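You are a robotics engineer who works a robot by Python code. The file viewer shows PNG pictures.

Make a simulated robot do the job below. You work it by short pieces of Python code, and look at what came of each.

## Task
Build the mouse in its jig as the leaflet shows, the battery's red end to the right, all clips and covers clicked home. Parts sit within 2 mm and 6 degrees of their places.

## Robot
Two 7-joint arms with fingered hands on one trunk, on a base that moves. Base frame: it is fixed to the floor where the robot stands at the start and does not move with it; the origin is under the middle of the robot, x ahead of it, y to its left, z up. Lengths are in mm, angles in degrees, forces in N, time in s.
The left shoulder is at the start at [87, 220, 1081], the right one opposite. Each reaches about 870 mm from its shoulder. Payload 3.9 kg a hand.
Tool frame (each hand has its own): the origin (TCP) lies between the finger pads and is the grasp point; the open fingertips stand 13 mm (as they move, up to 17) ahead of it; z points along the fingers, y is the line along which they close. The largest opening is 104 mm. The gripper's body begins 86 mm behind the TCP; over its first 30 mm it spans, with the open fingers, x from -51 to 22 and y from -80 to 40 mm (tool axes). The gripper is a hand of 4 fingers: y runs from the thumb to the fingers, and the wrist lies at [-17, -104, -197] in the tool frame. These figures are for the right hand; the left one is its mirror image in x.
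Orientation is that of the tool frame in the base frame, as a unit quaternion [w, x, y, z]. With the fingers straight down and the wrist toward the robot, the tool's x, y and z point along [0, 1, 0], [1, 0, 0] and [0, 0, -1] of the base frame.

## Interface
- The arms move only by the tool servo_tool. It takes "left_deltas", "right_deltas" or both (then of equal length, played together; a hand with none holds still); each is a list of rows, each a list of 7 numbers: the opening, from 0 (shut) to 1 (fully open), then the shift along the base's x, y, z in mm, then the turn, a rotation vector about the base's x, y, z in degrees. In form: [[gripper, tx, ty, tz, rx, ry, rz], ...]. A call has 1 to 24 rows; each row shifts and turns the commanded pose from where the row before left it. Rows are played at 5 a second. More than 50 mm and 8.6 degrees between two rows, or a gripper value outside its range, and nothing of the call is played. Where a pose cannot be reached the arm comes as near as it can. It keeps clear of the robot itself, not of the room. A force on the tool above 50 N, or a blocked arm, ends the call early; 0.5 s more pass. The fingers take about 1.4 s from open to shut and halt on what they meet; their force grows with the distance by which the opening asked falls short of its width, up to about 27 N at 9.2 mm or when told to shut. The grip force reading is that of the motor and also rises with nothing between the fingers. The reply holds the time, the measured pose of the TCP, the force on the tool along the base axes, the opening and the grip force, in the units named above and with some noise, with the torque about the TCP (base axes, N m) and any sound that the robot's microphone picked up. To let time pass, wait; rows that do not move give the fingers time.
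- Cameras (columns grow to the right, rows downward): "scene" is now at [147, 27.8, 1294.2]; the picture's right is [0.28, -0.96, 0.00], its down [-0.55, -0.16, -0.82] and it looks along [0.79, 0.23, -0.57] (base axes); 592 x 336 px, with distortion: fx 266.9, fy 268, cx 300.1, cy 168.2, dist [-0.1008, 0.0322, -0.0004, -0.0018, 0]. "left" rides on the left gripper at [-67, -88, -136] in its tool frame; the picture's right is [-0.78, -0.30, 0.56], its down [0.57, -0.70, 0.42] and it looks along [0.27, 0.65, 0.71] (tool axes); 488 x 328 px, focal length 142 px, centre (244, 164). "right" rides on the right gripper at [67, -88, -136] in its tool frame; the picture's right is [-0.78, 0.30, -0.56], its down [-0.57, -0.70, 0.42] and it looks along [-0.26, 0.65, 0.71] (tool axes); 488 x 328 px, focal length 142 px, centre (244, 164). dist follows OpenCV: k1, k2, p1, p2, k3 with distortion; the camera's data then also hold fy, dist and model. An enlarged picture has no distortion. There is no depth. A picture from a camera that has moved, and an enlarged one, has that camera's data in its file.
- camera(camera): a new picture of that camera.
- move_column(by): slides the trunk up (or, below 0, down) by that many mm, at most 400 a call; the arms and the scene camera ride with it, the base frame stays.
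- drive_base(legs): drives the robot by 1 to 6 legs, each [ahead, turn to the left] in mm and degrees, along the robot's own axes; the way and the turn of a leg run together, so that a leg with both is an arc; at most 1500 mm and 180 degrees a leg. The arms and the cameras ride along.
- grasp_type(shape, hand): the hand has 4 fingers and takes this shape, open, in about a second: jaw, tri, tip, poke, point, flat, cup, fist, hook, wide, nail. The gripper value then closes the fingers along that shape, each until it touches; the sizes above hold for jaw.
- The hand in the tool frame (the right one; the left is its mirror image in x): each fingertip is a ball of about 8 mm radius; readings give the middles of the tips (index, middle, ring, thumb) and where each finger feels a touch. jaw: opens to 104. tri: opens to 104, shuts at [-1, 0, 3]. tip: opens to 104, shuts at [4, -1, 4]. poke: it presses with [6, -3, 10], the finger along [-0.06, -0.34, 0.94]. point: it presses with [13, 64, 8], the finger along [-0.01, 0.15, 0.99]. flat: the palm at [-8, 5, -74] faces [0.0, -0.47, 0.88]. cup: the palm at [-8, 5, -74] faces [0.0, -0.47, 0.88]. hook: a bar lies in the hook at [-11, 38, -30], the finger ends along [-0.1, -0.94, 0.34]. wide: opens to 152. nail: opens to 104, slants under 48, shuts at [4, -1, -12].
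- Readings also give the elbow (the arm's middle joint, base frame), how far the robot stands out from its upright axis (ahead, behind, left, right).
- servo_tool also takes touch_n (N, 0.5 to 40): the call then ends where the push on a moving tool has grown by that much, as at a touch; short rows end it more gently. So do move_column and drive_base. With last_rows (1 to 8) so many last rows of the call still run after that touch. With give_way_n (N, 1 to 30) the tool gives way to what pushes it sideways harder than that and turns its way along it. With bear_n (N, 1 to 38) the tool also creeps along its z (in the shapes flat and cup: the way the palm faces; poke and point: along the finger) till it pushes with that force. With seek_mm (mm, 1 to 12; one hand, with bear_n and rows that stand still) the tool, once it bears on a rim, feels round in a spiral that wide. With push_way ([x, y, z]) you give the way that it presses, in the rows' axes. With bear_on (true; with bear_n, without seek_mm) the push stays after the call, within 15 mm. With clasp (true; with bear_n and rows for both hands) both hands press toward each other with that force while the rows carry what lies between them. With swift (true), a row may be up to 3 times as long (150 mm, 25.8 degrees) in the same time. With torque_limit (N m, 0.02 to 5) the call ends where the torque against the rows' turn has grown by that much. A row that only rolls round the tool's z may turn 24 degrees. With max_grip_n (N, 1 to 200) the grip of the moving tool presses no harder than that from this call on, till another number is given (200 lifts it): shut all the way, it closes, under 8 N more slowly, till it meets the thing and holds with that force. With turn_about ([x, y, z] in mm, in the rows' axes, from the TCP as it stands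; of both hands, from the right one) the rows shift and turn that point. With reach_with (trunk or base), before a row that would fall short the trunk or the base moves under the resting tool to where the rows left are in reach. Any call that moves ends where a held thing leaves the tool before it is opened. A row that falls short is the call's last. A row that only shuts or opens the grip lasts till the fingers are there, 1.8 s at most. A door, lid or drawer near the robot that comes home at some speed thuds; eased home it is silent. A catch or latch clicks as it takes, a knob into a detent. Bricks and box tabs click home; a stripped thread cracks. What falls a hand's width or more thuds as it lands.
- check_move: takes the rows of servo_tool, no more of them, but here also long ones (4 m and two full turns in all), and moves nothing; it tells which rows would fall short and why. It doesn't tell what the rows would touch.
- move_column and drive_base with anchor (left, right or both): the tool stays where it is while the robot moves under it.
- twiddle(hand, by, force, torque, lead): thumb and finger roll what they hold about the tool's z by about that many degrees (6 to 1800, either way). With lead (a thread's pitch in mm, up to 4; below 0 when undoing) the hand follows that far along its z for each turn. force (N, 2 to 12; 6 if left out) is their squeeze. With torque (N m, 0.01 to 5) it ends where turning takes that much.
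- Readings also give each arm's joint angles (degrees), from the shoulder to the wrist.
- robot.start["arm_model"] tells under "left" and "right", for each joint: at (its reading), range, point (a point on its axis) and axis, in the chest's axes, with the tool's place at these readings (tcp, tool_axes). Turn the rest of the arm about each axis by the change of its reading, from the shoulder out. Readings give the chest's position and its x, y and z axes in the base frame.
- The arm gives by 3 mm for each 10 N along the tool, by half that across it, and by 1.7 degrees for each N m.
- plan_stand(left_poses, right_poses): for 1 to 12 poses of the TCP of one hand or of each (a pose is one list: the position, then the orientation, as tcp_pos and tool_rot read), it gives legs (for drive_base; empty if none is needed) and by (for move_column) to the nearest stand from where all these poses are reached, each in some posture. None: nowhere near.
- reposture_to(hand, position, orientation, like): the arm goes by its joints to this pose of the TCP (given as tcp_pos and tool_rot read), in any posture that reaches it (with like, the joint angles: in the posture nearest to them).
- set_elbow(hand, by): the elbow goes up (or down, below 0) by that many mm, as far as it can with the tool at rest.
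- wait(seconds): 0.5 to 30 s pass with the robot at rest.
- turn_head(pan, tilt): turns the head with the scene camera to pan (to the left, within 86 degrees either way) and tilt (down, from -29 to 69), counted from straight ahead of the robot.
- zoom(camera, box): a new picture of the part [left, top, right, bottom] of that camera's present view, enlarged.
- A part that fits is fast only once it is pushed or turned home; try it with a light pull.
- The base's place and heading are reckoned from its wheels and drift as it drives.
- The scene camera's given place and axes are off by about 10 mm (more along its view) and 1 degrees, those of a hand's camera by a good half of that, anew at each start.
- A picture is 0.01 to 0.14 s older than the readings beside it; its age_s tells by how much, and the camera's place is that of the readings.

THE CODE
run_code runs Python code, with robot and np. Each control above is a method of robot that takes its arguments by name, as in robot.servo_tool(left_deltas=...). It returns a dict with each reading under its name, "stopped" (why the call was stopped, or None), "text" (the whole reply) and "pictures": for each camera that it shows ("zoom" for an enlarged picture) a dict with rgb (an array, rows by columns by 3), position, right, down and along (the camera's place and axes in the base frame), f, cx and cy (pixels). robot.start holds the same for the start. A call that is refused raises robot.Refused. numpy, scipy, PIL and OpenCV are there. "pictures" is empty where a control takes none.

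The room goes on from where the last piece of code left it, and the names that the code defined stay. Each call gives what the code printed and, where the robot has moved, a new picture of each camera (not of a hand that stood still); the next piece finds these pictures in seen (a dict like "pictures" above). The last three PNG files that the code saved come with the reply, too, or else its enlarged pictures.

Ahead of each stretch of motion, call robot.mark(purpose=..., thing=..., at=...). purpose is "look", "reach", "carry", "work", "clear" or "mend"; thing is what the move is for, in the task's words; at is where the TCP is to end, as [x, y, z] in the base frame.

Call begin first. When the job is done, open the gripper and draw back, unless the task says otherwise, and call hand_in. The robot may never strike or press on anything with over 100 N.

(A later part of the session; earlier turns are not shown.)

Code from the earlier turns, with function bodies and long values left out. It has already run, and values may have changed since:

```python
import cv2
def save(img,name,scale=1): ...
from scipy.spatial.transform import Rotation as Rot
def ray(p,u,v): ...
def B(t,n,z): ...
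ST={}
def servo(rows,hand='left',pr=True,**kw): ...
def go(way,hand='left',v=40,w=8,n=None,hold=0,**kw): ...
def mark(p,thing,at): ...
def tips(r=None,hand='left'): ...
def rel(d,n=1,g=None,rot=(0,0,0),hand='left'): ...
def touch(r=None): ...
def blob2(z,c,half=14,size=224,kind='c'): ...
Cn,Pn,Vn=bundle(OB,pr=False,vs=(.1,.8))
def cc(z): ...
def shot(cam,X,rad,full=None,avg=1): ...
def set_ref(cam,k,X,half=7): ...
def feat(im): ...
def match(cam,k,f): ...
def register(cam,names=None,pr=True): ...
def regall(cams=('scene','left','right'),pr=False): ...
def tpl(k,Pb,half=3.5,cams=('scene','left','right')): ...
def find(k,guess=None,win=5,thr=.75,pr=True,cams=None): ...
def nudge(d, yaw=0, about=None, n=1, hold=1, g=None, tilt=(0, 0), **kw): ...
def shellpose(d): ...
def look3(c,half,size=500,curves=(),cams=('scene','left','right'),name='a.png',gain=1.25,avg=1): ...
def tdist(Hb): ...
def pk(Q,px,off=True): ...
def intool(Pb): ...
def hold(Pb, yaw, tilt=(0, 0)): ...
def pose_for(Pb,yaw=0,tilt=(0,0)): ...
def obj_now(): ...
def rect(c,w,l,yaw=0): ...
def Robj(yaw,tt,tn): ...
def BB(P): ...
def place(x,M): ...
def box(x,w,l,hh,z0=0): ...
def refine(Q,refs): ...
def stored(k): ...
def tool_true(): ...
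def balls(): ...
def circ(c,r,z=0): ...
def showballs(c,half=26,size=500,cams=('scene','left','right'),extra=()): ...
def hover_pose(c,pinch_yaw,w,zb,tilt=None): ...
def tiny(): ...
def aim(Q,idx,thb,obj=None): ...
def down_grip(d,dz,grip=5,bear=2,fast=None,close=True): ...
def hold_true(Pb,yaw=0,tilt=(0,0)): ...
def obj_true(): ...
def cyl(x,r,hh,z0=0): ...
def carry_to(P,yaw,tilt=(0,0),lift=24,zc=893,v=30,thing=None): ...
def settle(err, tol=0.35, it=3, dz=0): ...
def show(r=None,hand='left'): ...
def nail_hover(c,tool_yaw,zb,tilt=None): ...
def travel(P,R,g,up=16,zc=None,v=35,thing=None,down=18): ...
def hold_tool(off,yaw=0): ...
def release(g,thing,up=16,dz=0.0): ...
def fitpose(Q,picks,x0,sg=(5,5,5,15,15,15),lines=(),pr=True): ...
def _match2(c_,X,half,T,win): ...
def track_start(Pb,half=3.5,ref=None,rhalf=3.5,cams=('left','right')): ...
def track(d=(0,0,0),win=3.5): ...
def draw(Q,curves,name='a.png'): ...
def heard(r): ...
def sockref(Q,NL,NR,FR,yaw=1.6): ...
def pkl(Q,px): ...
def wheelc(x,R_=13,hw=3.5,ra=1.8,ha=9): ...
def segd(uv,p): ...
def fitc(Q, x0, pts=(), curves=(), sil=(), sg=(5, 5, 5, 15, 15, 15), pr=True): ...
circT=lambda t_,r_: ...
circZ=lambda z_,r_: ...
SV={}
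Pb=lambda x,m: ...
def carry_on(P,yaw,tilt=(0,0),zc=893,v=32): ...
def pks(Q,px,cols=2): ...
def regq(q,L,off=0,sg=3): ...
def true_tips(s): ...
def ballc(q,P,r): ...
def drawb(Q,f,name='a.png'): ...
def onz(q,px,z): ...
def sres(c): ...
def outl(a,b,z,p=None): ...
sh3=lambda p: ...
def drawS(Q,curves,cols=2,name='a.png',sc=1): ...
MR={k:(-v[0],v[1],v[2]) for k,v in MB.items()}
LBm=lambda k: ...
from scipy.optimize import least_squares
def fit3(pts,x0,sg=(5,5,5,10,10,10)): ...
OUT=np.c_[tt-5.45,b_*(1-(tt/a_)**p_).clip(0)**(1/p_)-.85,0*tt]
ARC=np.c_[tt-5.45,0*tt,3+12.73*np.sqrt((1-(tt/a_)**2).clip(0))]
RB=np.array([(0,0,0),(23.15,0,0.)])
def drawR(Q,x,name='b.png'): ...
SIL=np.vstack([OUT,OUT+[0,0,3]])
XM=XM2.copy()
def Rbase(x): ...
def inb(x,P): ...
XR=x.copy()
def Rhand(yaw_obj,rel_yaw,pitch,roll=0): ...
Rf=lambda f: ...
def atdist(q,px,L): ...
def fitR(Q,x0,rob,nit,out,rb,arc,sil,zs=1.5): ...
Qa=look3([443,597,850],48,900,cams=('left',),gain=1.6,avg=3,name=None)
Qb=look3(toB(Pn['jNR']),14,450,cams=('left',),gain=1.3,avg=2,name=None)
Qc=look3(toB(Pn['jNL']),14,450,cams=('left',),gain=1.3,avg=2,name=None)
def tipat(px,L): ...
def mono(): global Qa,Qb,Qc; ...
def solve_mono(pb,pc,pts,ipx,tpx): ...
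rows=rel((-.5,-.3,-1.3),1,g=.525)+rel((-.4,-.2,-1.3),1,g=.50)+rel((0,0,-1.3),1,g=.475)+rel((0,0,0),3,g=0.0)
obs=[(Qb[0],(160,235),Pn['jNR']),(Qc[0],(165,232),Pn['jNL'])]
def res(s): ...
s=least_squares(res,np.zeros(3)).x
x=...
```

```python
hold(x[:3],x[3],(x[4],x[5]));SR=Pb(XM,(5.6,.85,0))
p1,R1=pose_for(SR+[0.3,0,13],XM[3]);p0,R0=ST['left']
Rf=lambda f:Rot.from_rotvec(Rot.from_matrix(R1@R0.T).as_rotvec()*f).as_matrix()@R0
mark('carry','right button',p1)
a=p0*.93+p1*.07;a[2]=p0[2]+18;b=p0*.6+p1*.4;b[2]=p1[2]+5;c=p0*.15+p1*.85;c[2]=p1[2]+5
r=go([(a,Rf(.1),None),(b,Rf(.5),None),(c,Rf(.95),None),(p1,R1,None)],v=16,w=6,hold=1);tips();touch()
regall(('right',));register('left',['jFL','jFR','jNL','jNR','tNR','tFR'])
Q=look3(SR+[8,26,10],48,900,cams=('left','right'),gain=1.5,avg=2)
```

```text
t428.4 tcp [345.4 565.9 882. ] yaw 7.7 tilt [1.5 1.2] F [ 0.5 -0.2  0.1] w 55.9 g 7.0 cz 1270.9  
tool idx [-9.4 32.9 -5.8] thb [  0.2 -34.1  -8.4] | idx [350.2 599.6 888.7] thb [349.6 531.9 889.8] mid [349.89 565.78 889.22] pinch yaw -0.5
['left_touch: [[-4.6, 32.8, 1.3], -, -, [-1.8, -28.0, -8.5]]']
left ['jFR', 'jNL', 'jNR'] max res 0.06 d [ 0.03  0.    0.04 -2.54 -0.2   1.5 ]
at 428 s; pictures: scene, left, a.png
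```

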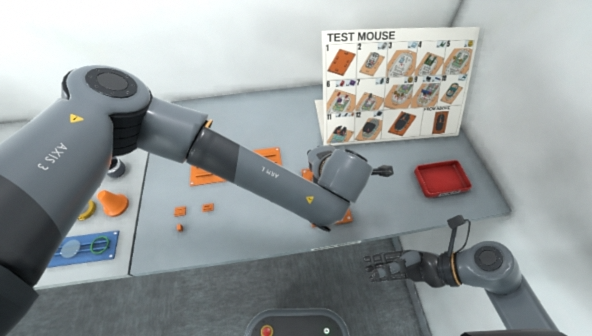

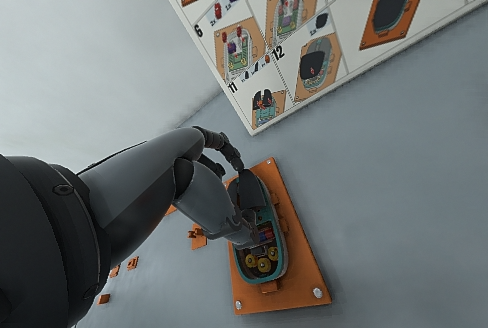

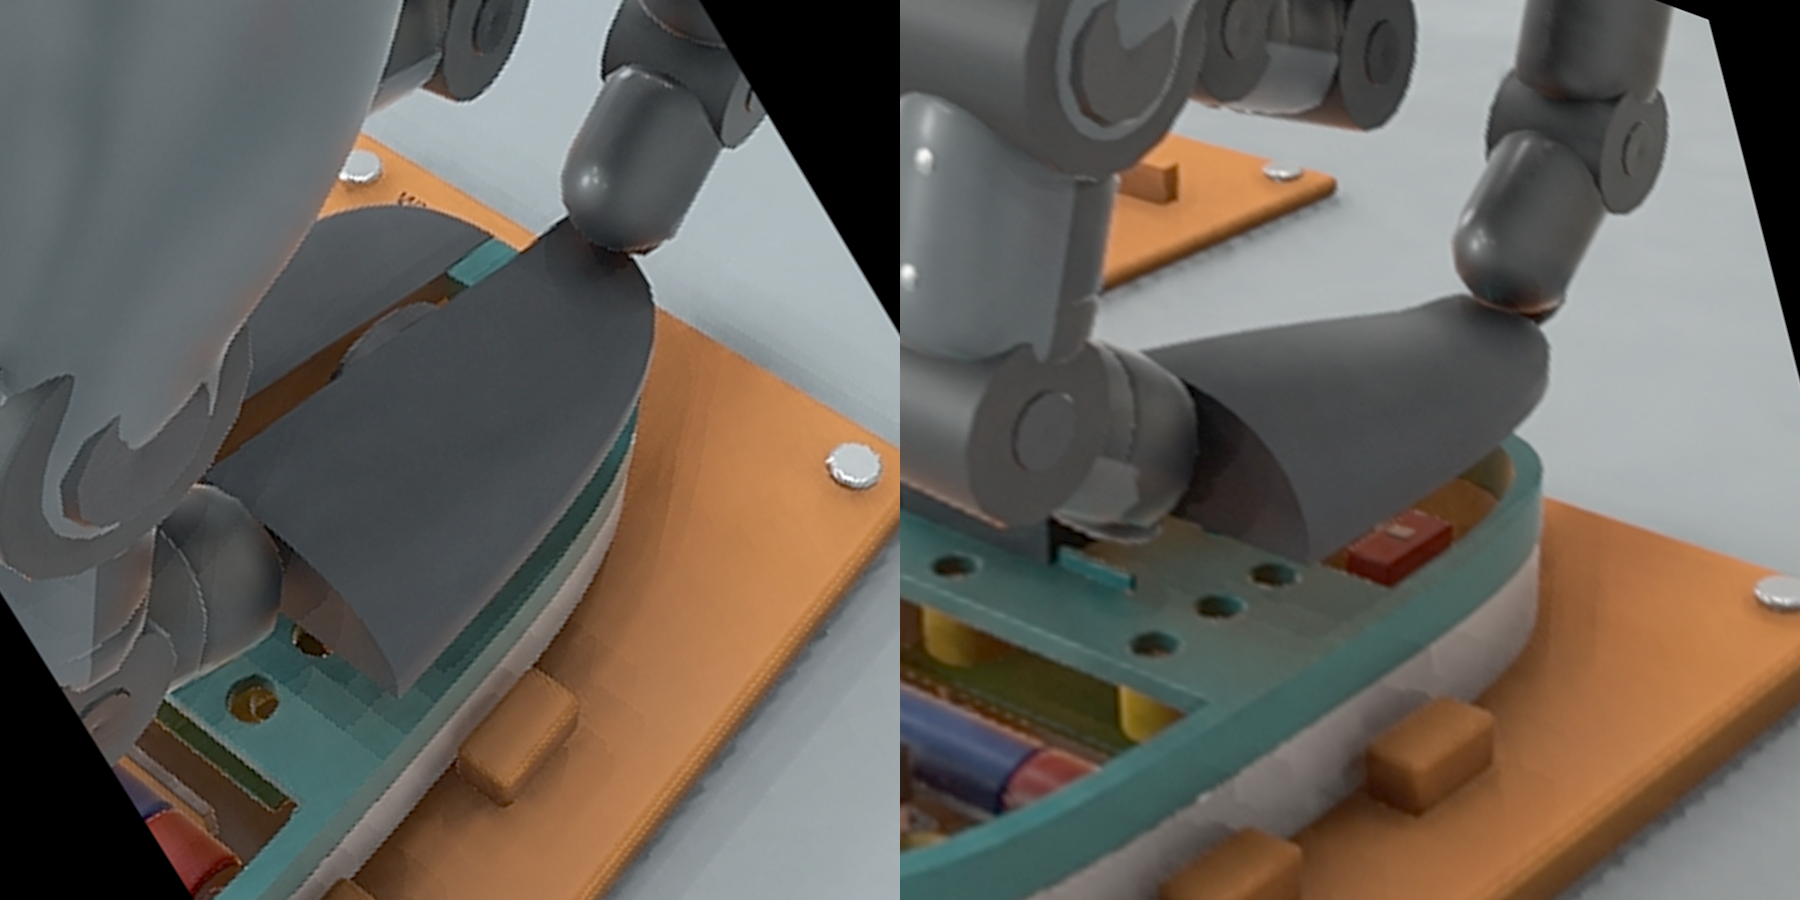

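```python
XM=fitpose(Q,[((14,14,0),[None,(1275,574)]),((14,5,0),[None,(1220,606)]),((14,-5,0),[(252,698),(1154,643)]),((-14,-5,0),[None,(955,566)])],XM,sg=(2,2,.1,2,.02,.02))
HO={k:Pb(XM,(sx*14,n_,0)) for k,sx,n_ in [('L1',-1,14),('L2',-1,5),('L3',-1,-5),('R1',1,14),('R2',1,5),('R3',1,-5)]}
refine(Q,[(HO['R3'],[(252,698),(1154,643)]),(HO['R2'],[None,(1220,606)])])
x=fitc(Q,[*obj_now(),0,0,0],pts=[((23.15,0,0),[(397,696),(1311,564)])],
  curves=[(RB,[(1190,520),(1250,541),(290,615),(340,653)]),(OUT,[(470,622),(560,515),(1400,509),(1490,447)]),(ARC,[(240,502),(310,563),(1200,390),(1260,437)])],sil=[(SIL,[(655,320),(645,277),(642,385),(1550,362),(1540,332),(1538,405)])])
print('pegs',Pb(x,(8.3,8.6,-3.8)),'want',Pb(XM,(14,9.5,0)),'nose',Pb(x,(0,59,0)),Pb(XM,(5.7,59.85,0)));drawR(Q,x)
I=pk(Q,[(623,188),(1513,250)]);T=pk(Q,[(193,573),(1118,432)]);print('idx',inb(x,I[0]),I[1],'thb',inb(x,T[0]),T[1])
QN=look3(Pb(x,(5,60,4)),12,700,cams=('left','right'),name='a.png',avg=2,gain=1.8)
```

```text
pose [337.78 539.7  867.86   0.33   0.01  -0.01] sd [0.12 0.13 0.09 0.33 0.02 0.02] maxres 0.12
view 0 [[-0.12, 0.1]]
view 1 [[-0.03, -0.12], [0.1, -0.08]]
pose [344.67 539.58 880.59   0.49  -0.19   1.5 ] sd [0.1  0.1  0.23 0.14 0.18 0.64] res [0.2, 0.1, -0.1, -0.1, 0.3, 0.1, 0.0, 0.1, -0.1, 0.2, 0.1, 0.3, 0.1, -0.1, -0.2, -0.3, -0.1, -0.1, 0.0, -0.1, 0.1, -0.0]
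pegs [352.79761638 548.23684415 876.55038671] want [351.72240186 549.28185147 867.86421411] nose [344.1706249  598.57750021 880.40828319] [343.13245303 599.58319608 867.86739894]
idx [ 5.  60.   9.6] 0.01 thb [ 4.2 -6.5 10.4] 0.19
at 428 s; pictures: b.png, a.png
```

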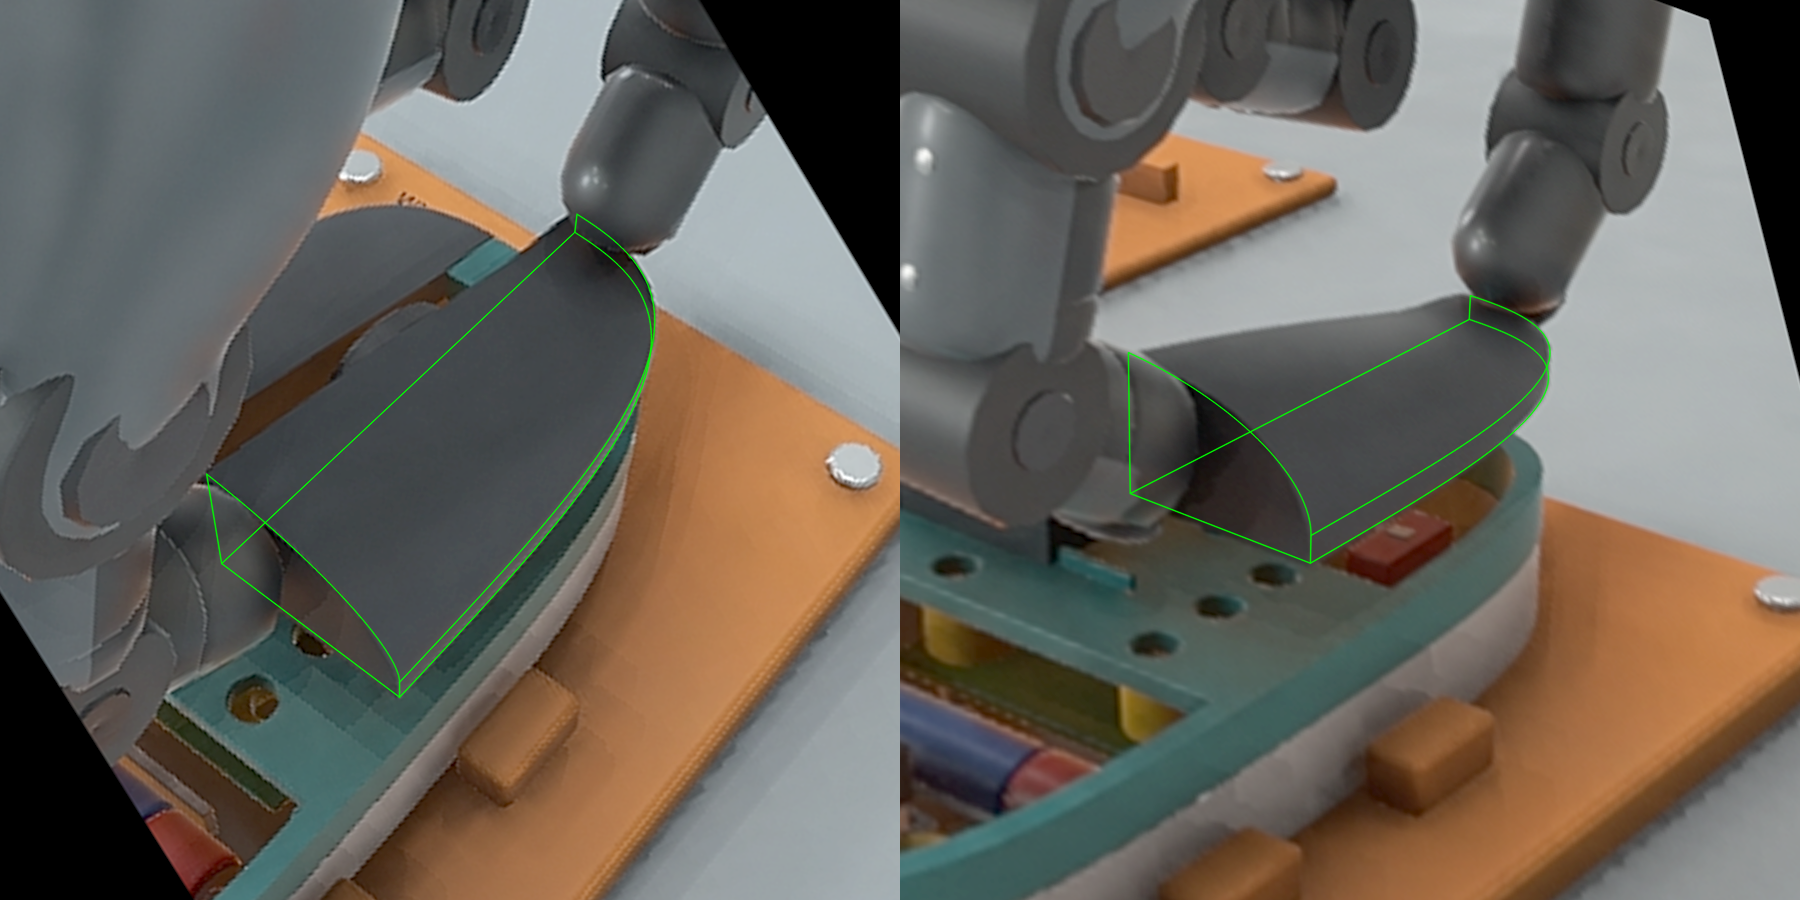

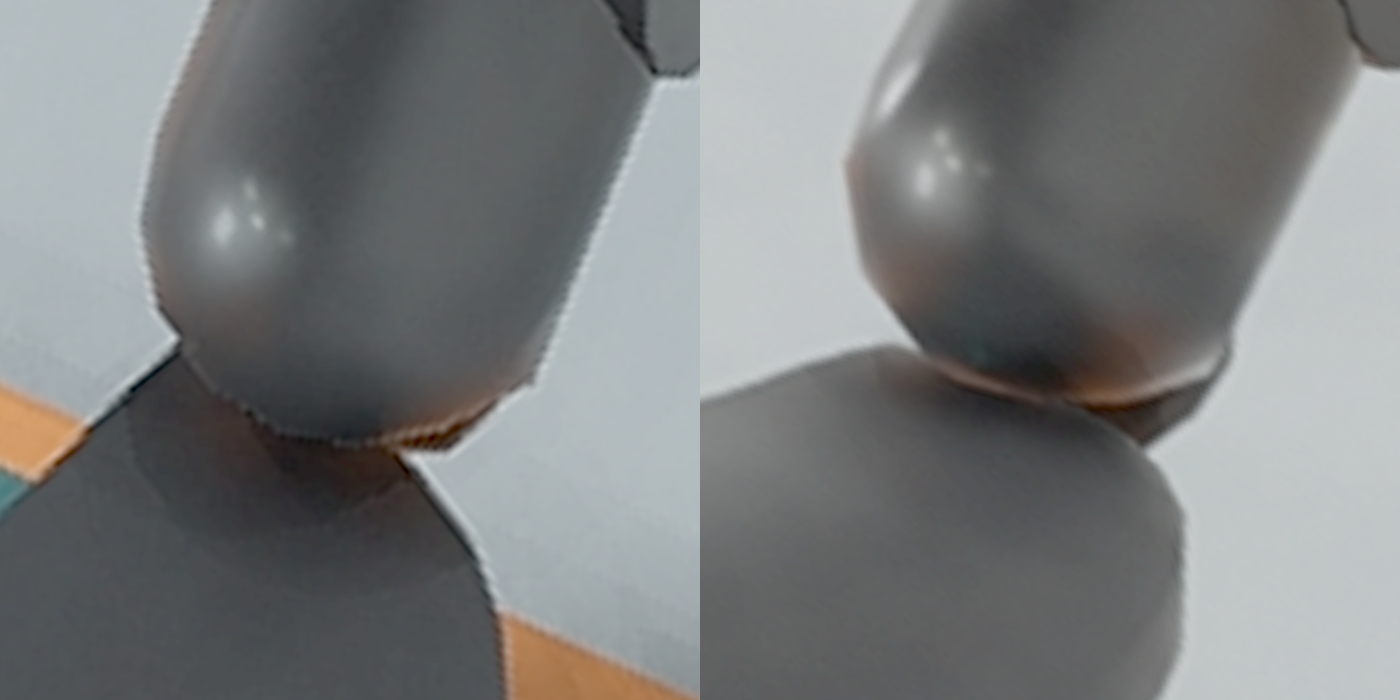

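```python
r=nudge((-0.8,1.0,-7.2),tilt=(0.2,-1.0),about=(352.8,548.2,876.5),n=3,hold=2);touch()
regall(('right',));register('left',['jFL','jFR','jNL','jNR','tNR','tFR'])
Q=look3(SR+[8,26,6],48,900,cams=('left','right'),gain=1.5,avg=2)
QR=look3(Pb(XM,(16,3,3)),13,700,cams=('left','right'),gain=2.0,name='b.png',avg=3)
```

```text
t429.5 tcp [345.6 566.9 875.1] yaw 7.8 tilt [2.8 1.6] F [-0.1 -1.2  0.5] w 55.9 g 6.9 cz 1270.8  
   asked [-0.9   0.98 -7.27] read [ 0.19  1.01 -6.9 ]
['left_mean force: [-0.03, -0.03, 0.24]', 'left_touch: [[-5.5, 31.6, 1.5], -, -, [-1.6, -28.1, -8.1]]']
left ['jFR', 'jNL', 'jNR'] max res 0.06 d [ 0.04  0.    0.05 -2.59 -1.22  1.8 ]
at 430 s; pictures: scene, left, a.png, b.png
```

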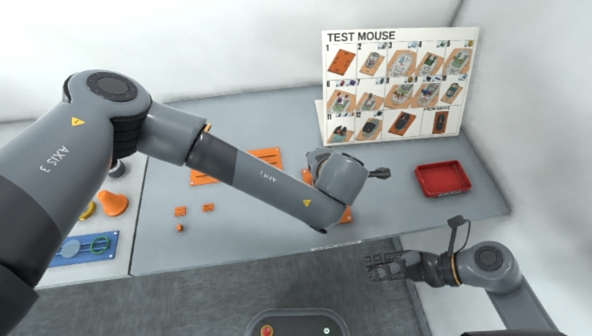

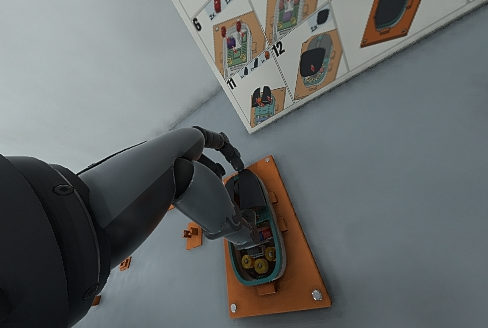

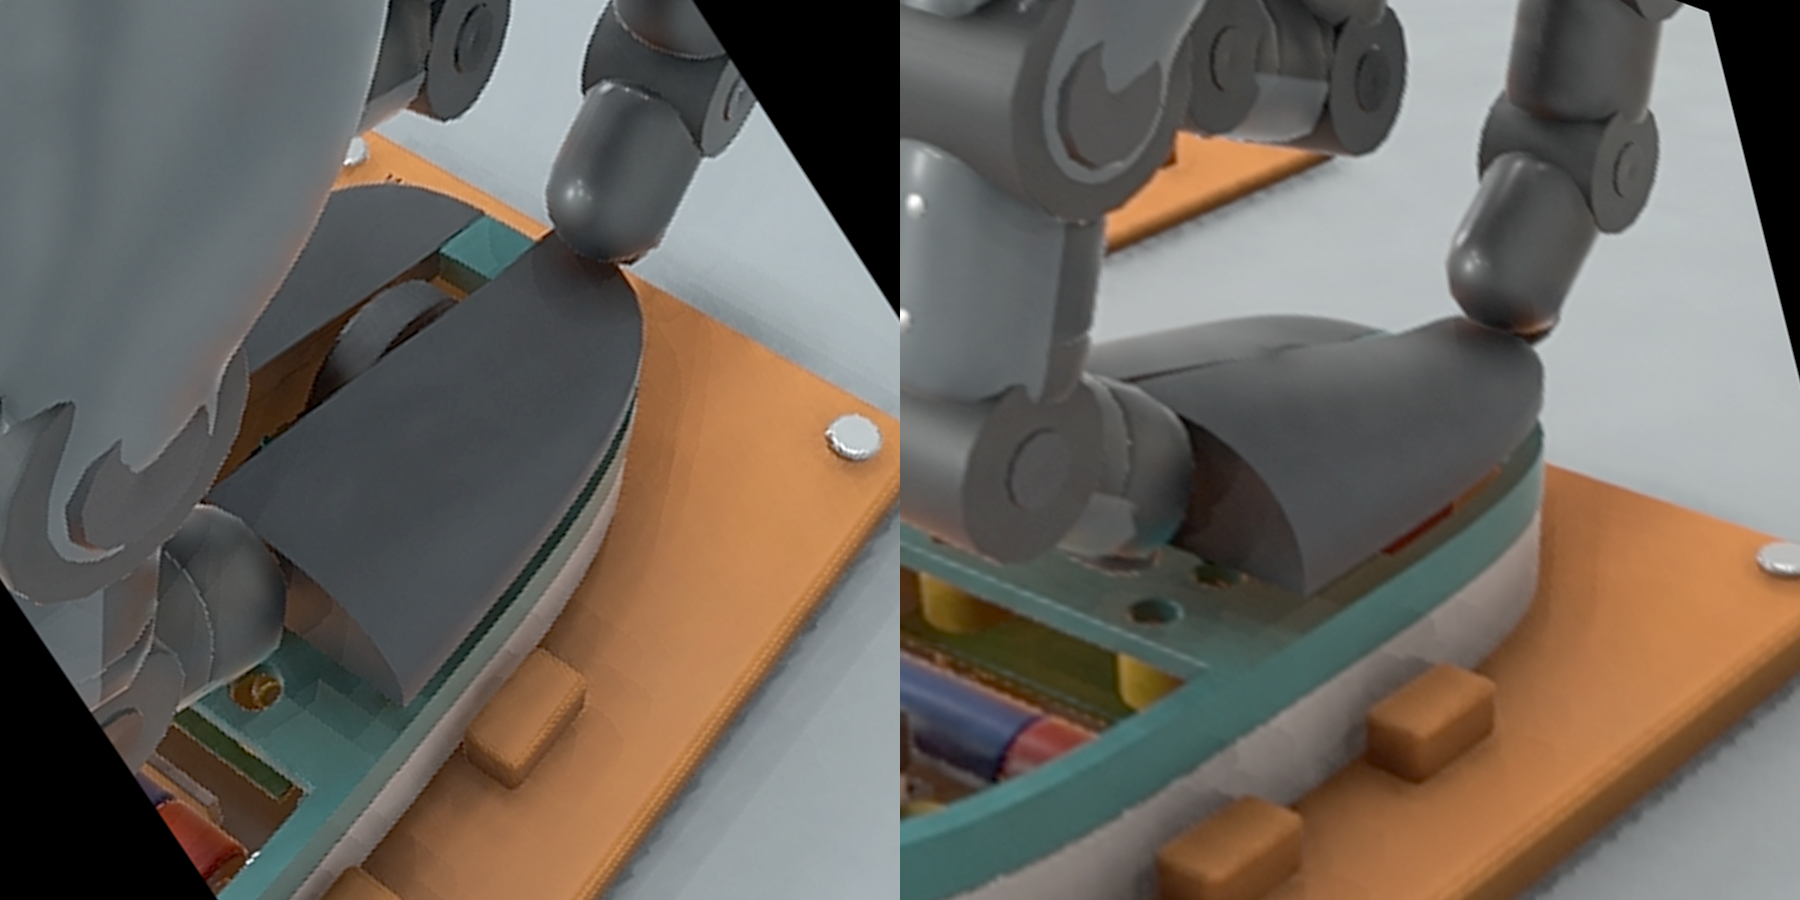

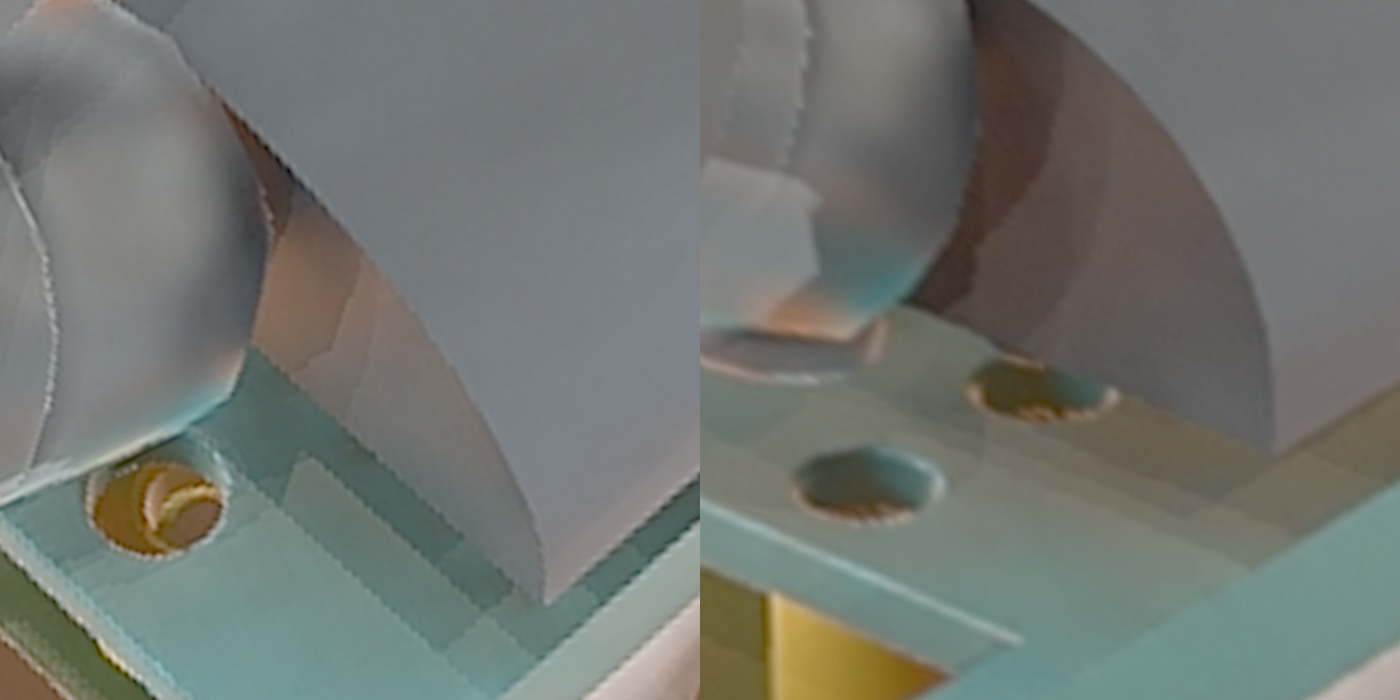

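```python
refine(QR,[(HO['R3'],[(158,495),(868,485)]),(HO['R2'],[None,(1044,388)])])
print(pk(QR,[(544,606),(1275,456)]),'want',Pb(XM,(28.8,.9,0)))
refine(Q,[(HO['R3'],[(257,687),(1154,610)])])
x=fitc(Q,x+[-.8,1,-7.2,0,0,-1],pts=[((23.15,0,0),[(403,707),(1306,596)])],
  curves=[(RB,[(1185,551),(1250,575),(295,633),(345,666)]),(OUT,[(470,633),(555,525),(1400,536),(1490,473)]),(ARC,[(245,527),(315,586),(1195,421),(1255,468)])],sil=[(SIL,[(644,335),(634,291),(633,400),(1545,386),(1535,354),(1533,428)])])
print('pegs',Pb(x,(8.3,8.6,-3.8)),'want',Pb(XM,(14,9.5,0)),'nose',Pb(x,(0,59,0)),Pb(XM,(5.7,59.85,0)))
```

```text
view 0 [[0.03, 0.39]]
view 1 [[0.05, 0.09], [-0.02, 0.1]]
(array([366.46, 540.41, 872.04]), 0.05) want [366.57170406 540.76726278 867.86613186]
view 0 [[0.13, 0.36]]
view 1 [[0.06, -0.13]]
pose [343.39 540.21 872.43   0.19   0.24   0.72] sd [0.12 0.12 0.31 0.15 0.19 0.78] res [0.2, 0.2, -0.2, -0.1, 0.2, 0.1, 0.1, -0.1, 0.1, 0.4, -0.0, -0.1, 0.2, 0.2, -0.7, -0.8, 0.0, -0.1, -0.0, -0.2, 0.0, -0.0]
pegs [351.61717209 548.85706476 868.56076729] want [351.72240186 549.28185147 867.86421411] nose [343.19798807 599.21258566 872.67523638] [343.13245303 599.58319608 867.86739894]
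at 430 s; pictures: none, as the robot has not moved
```

```python
mark('work','right button',ST['left'][0]-[0,0,4.5])
r=servo(rel((.4,.5,-.3),1)+rel((0,0,-2.4),3)+rel((0,0,0),1),touch_n=1.8);heard(r);touch()
regall(('right',));register('left',['jFL','jFR','jNL','jNR','tNR','tFR'])
Q=look3(SR+[8,26,4],48,900,cams=('left','right'),gain=1.5,avg=2)
QR=look3(Pb(XM,(16,3,3)),13,700,cams=('left','right'),gain=2.0,name='b.png',avg=3)
```

```text
t430.7 tcp [346.  568.  872.9] yaw 7.8 tilt [2.6 1.4] F [-0.  -1.8  0.4] w 55.7 g 6.8 cz 1270.8  
HEARD: []
['left_touch: [[-4.7, 31.0, 2.0], -, -, [-1.1, -28.0, -8.1]]']
left ['jFR', 'jNL', 'jNR'] max res 0.04 d [ 0.04 -0.01  0.01 -2.29 -0.75  2.15]
at 431 s; pictures: scene, a.png, b.png
```

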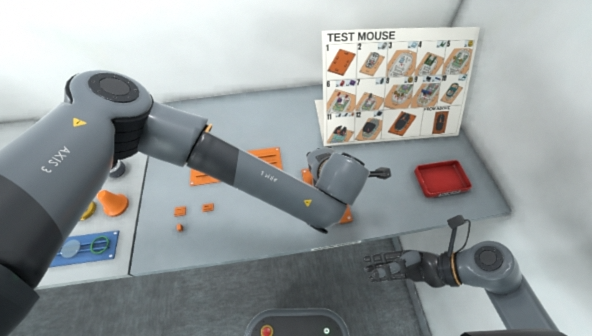

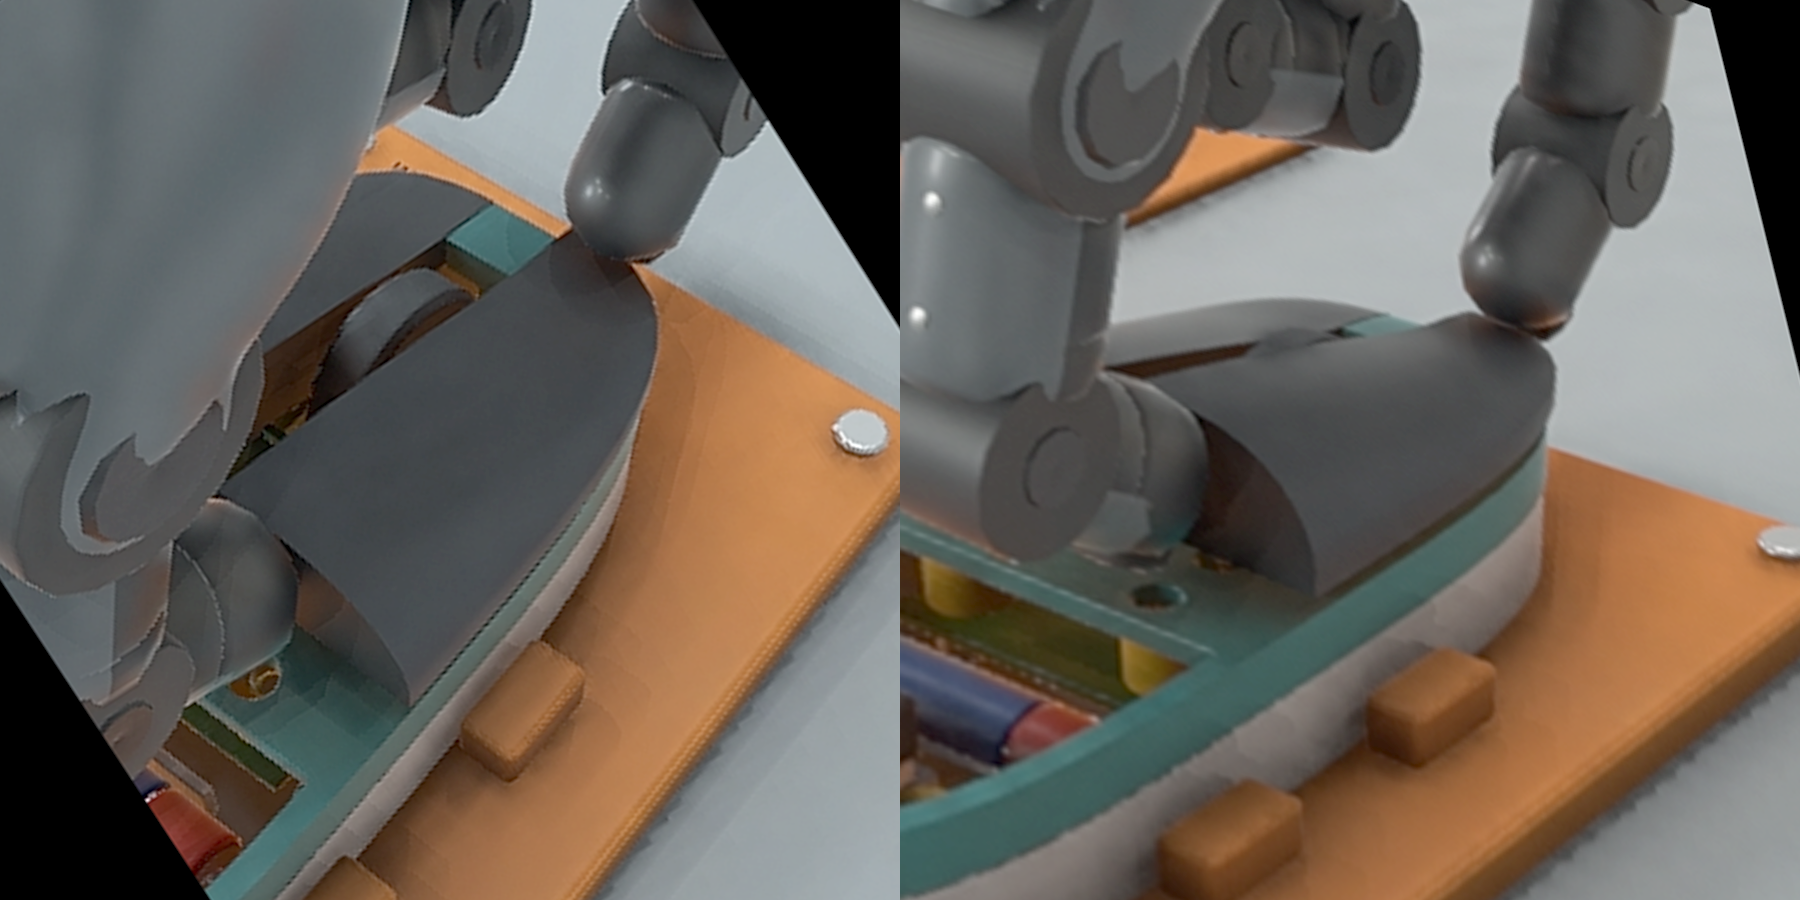

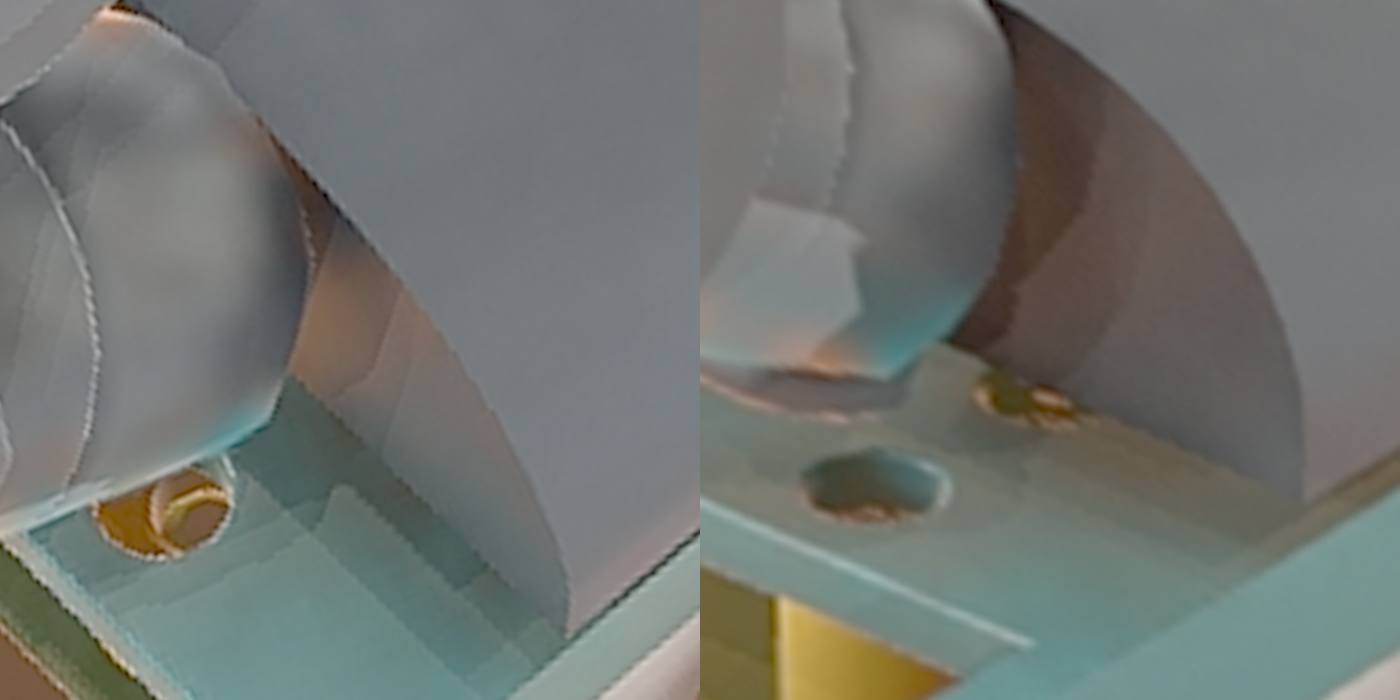

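```python
print('R3',pk(QR,[(164,497),(877,486)]),HO['R3'])
refine(QR,[(HO['R3'],[(164,497),(877,486)])])
print(pk(QR,[(568,640),(1306,502)]),'want',Pb(XM,(28.8,.9,0)))
refine(Q,[(HO['R3'],[(256,677),(1158,595)])])
x=fitc(Q,x+[.4,.5,-2.5,0,0,0],pts=[((23.15,0,0),[(410,708),(1316,596)])],
  curves=[(RB,[(1200,551),(1260,575),(305,633),(355,668)]),(OUT,[(480,632),(565,525),(1410,537),(1500,473)]),(ARC,[(258,522),(328,585),(1208,421),(1268,468)])],sil=[(SIL,[(659,330),(648,288),(645,398),(1557,384),(1547,352),(1545,426)])])
print('pegs',Pb(x,(8.3,8.6,-3.8)),'want',Pb(XM,(14,9.5,0)),'nose',Pb(x,(0,59,0)),Pb(XM,(5.7,59.85,0)))
```

```text
R3 (array([352.64, 534.48, 868.15]), 0.03) [351.80594223 534.7820922  867.86285723]
view 0 [[0.33, 0.59]]
view 1 [[0.38, 0.12]]
(array([367.06, 540.98, 870.17]), 0.02) want [366.57170406 540.76726278 867.86613186]
view 0 [[0.61, 0.6]]
view 1 [[0.51, 0.01]]
pose [343.83 540.71 871.48   0.12   0.06   2.94] sd [0.11 0.12 0.3  0.14 0.19 0.74] res [0.0, 0.1, -0.2, 0.0, 0.5, 0.3, 0.3, 0.1, 0.1, 0.5, -0.0, 0.0, 0.1, 0.0, -0.3, -0.6, -0.1, -0.2, 0.2, -0.3, 0.0, -0.1]
pegs [351.90225454 549.3304552  867.26559758] want [351.72240186 549.28185147 867.86421411] nose [343.70434813 599.70891369 871.54289234] [343.13245303 599.58319608 867.86739894]
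at 431 s; pictures: none, as the robot has not moved
```

```python
r=servo(rel((-.3,-.2,-.8),1,rot=(0,-.7,0))+rel((0,0,-4.8),6),touch_n=3);heard(r);tips();touch()
regall(('right',));register('left',['jFL','jFR','jNL','jNR','tNR','tFR'])
Q=look3(SR+[8,26,4],48,900,cams=('left','right'),gain=1.5,avg=2)
QR=look3(Pb(XM,(16,3,3)),13,700,cams=('left','right'),gain=2.0,name='b.png',avg=3)
```

```text
t432.3 tcp [347.1 568.4 869. ] yaw 7.7 tilt [3.2 1.4] F [-1.3 -0.3  0. ] w 55.4 g 7.4 cz 1270.8 STOP stopped in row 5 (left hand): the force on the tool changed by as much as w ['heard: snap']
HEARD: ['heard: snap']
tool idx [-9.4 32.9 -5.8] thb [  0.2 -34.1  -8.4] | idx [351.7 602.1 875.9] thb [351.  534.4 876.8] mid [351.36 568.26 876.34] pinch yaw -0.6
['left_touch: [[-5.5, 31.1, 1.4], -, -, [-0.9, -26.5, -7.3]]']
left ['jFR', 'jNL', 'jNR'] max res 0.04 d [ 0.02  0.01  0.09 -2.86 -0.43  1.63]
at 432 s; pictures: scene, left, a.png, b.png
```

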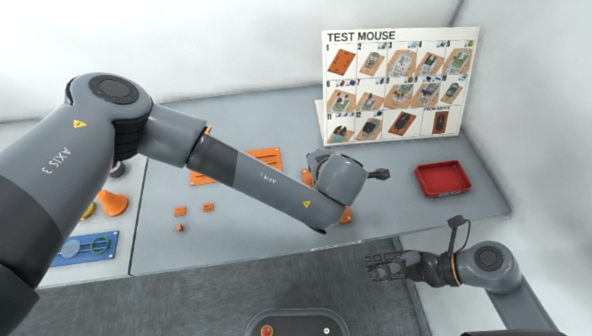

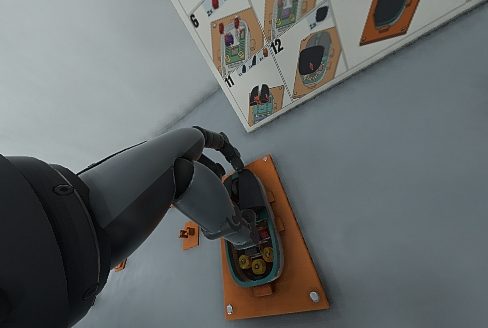

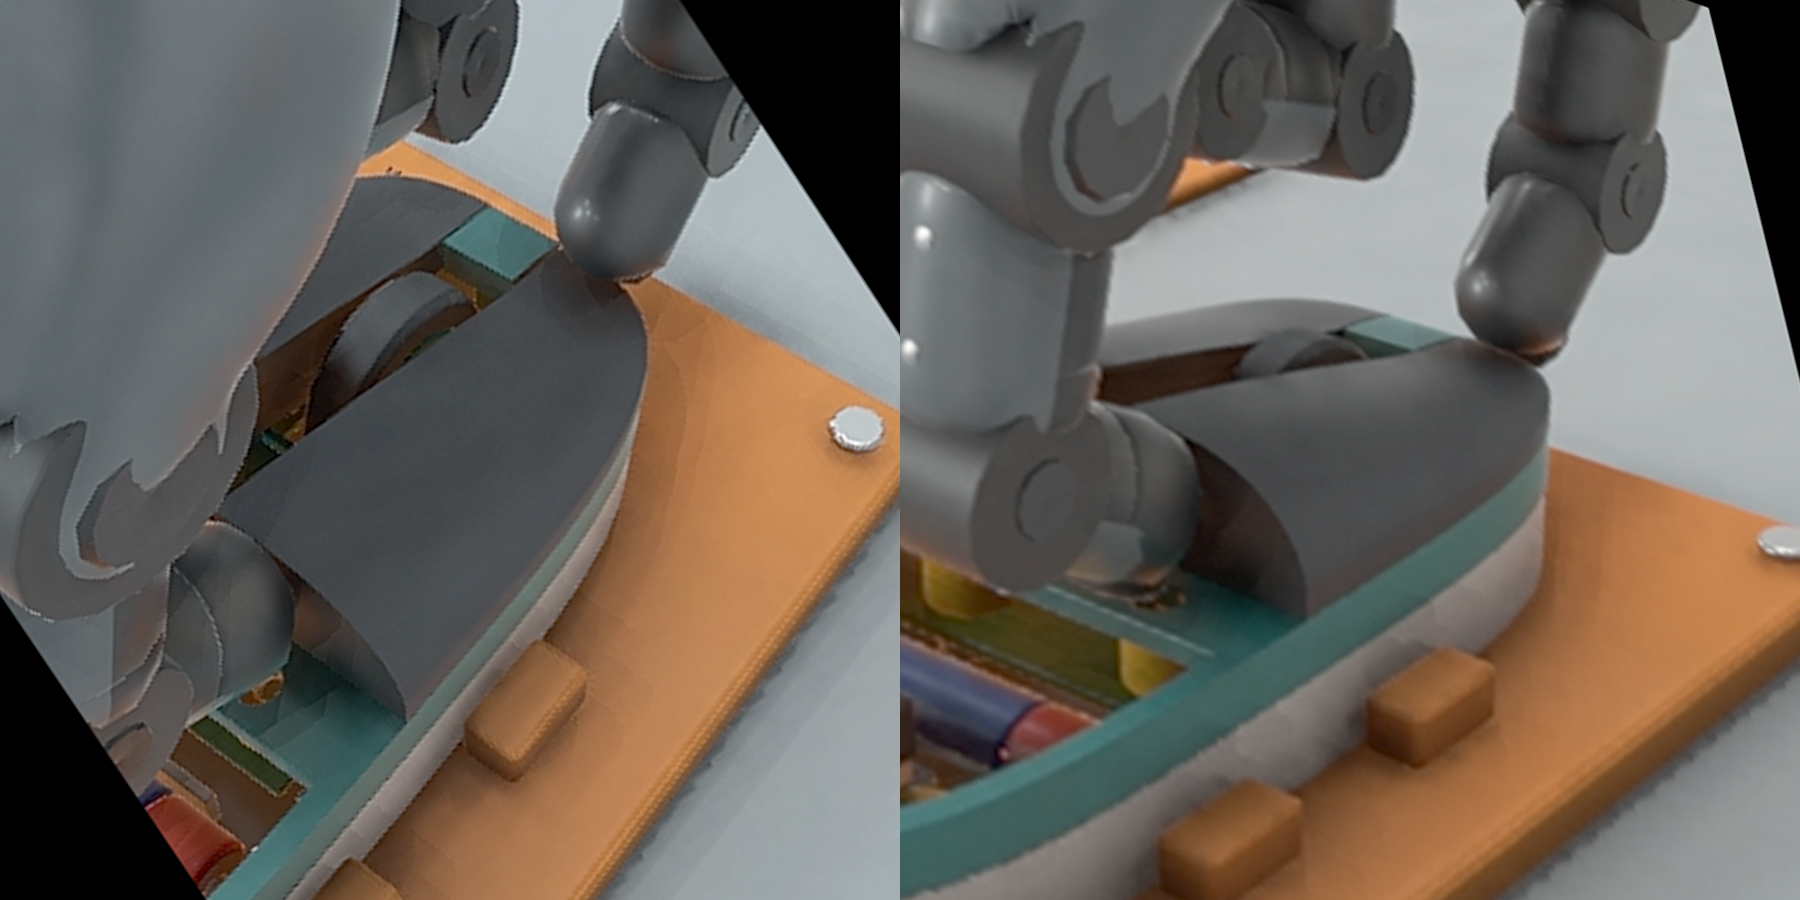

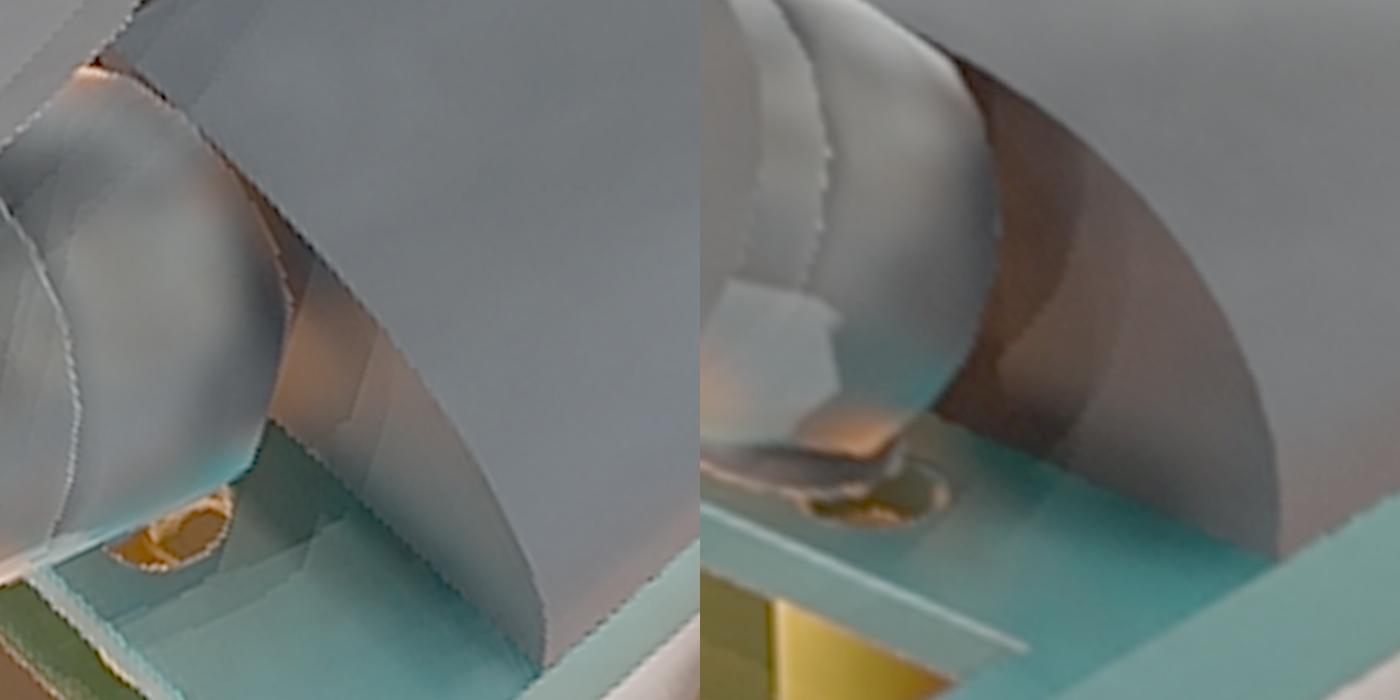

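```python
regall(('scene',))
QD=look3([-26,503,849],16,600,cams=('scene','right'),name=None,avg=4,gain=1.2)
z1=robot.zoom(camera='left',box=[240,70,300,125])['pictures']['zoom']['rgb'];z2=robot.zoom(camera='left',box=[285,20,350,100])['pictures']['zoom']['rgb'];z3=robot.zoom(camera='left',box=[355,0,425,50])['pictures']['zoom']['rgb']
rs=lambda a:cv2.resize(a,(int(a.shape[1]*600/a.shape[0]),600))
top=np.hstack([q['rgb'] for q in QD]);bot=np.hstack([rs(z1),rs(z2)]);W=max(top.shape[1],bot.shape[1])
pad=lambda a:np.pad(a,((0,0),(0,W-a.shape[1]),(0,0)))
save(np.vstack([pad(top),pad(bot)]),'a.png');save(z3,'b.png')
print([k for k in SV.keys()] if isinstance(SV,dict) else type(SV))
```

```text
[('cover', 'scene', 'back'), ('cover', 'left', 'back'), ('cover', 'right', 'back'), ('bL', 'scene', 'back'), ('bL', 'left', 'back'), ('bL', 'right', 'back'), ('bR', 'scene', 'back'), ('bR', 'left', 'back'), ('bR', 'right', 'back'), ('bat', 'scene', 'back'), ('bat', 'right', 'back'), ('dong', 'scene', 'back'), ('dong', 'right', 'back'), ('dpi', 'scene', 'back'), ('dpi', 'right', 'back'), ('frame', 'scene', 'back'), ('frame', 'right', 'back'), ('jig', 'scene', 'back'), ('jig', 'right', 'back')]
at 432 s; pictures: a.png, b.png
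```

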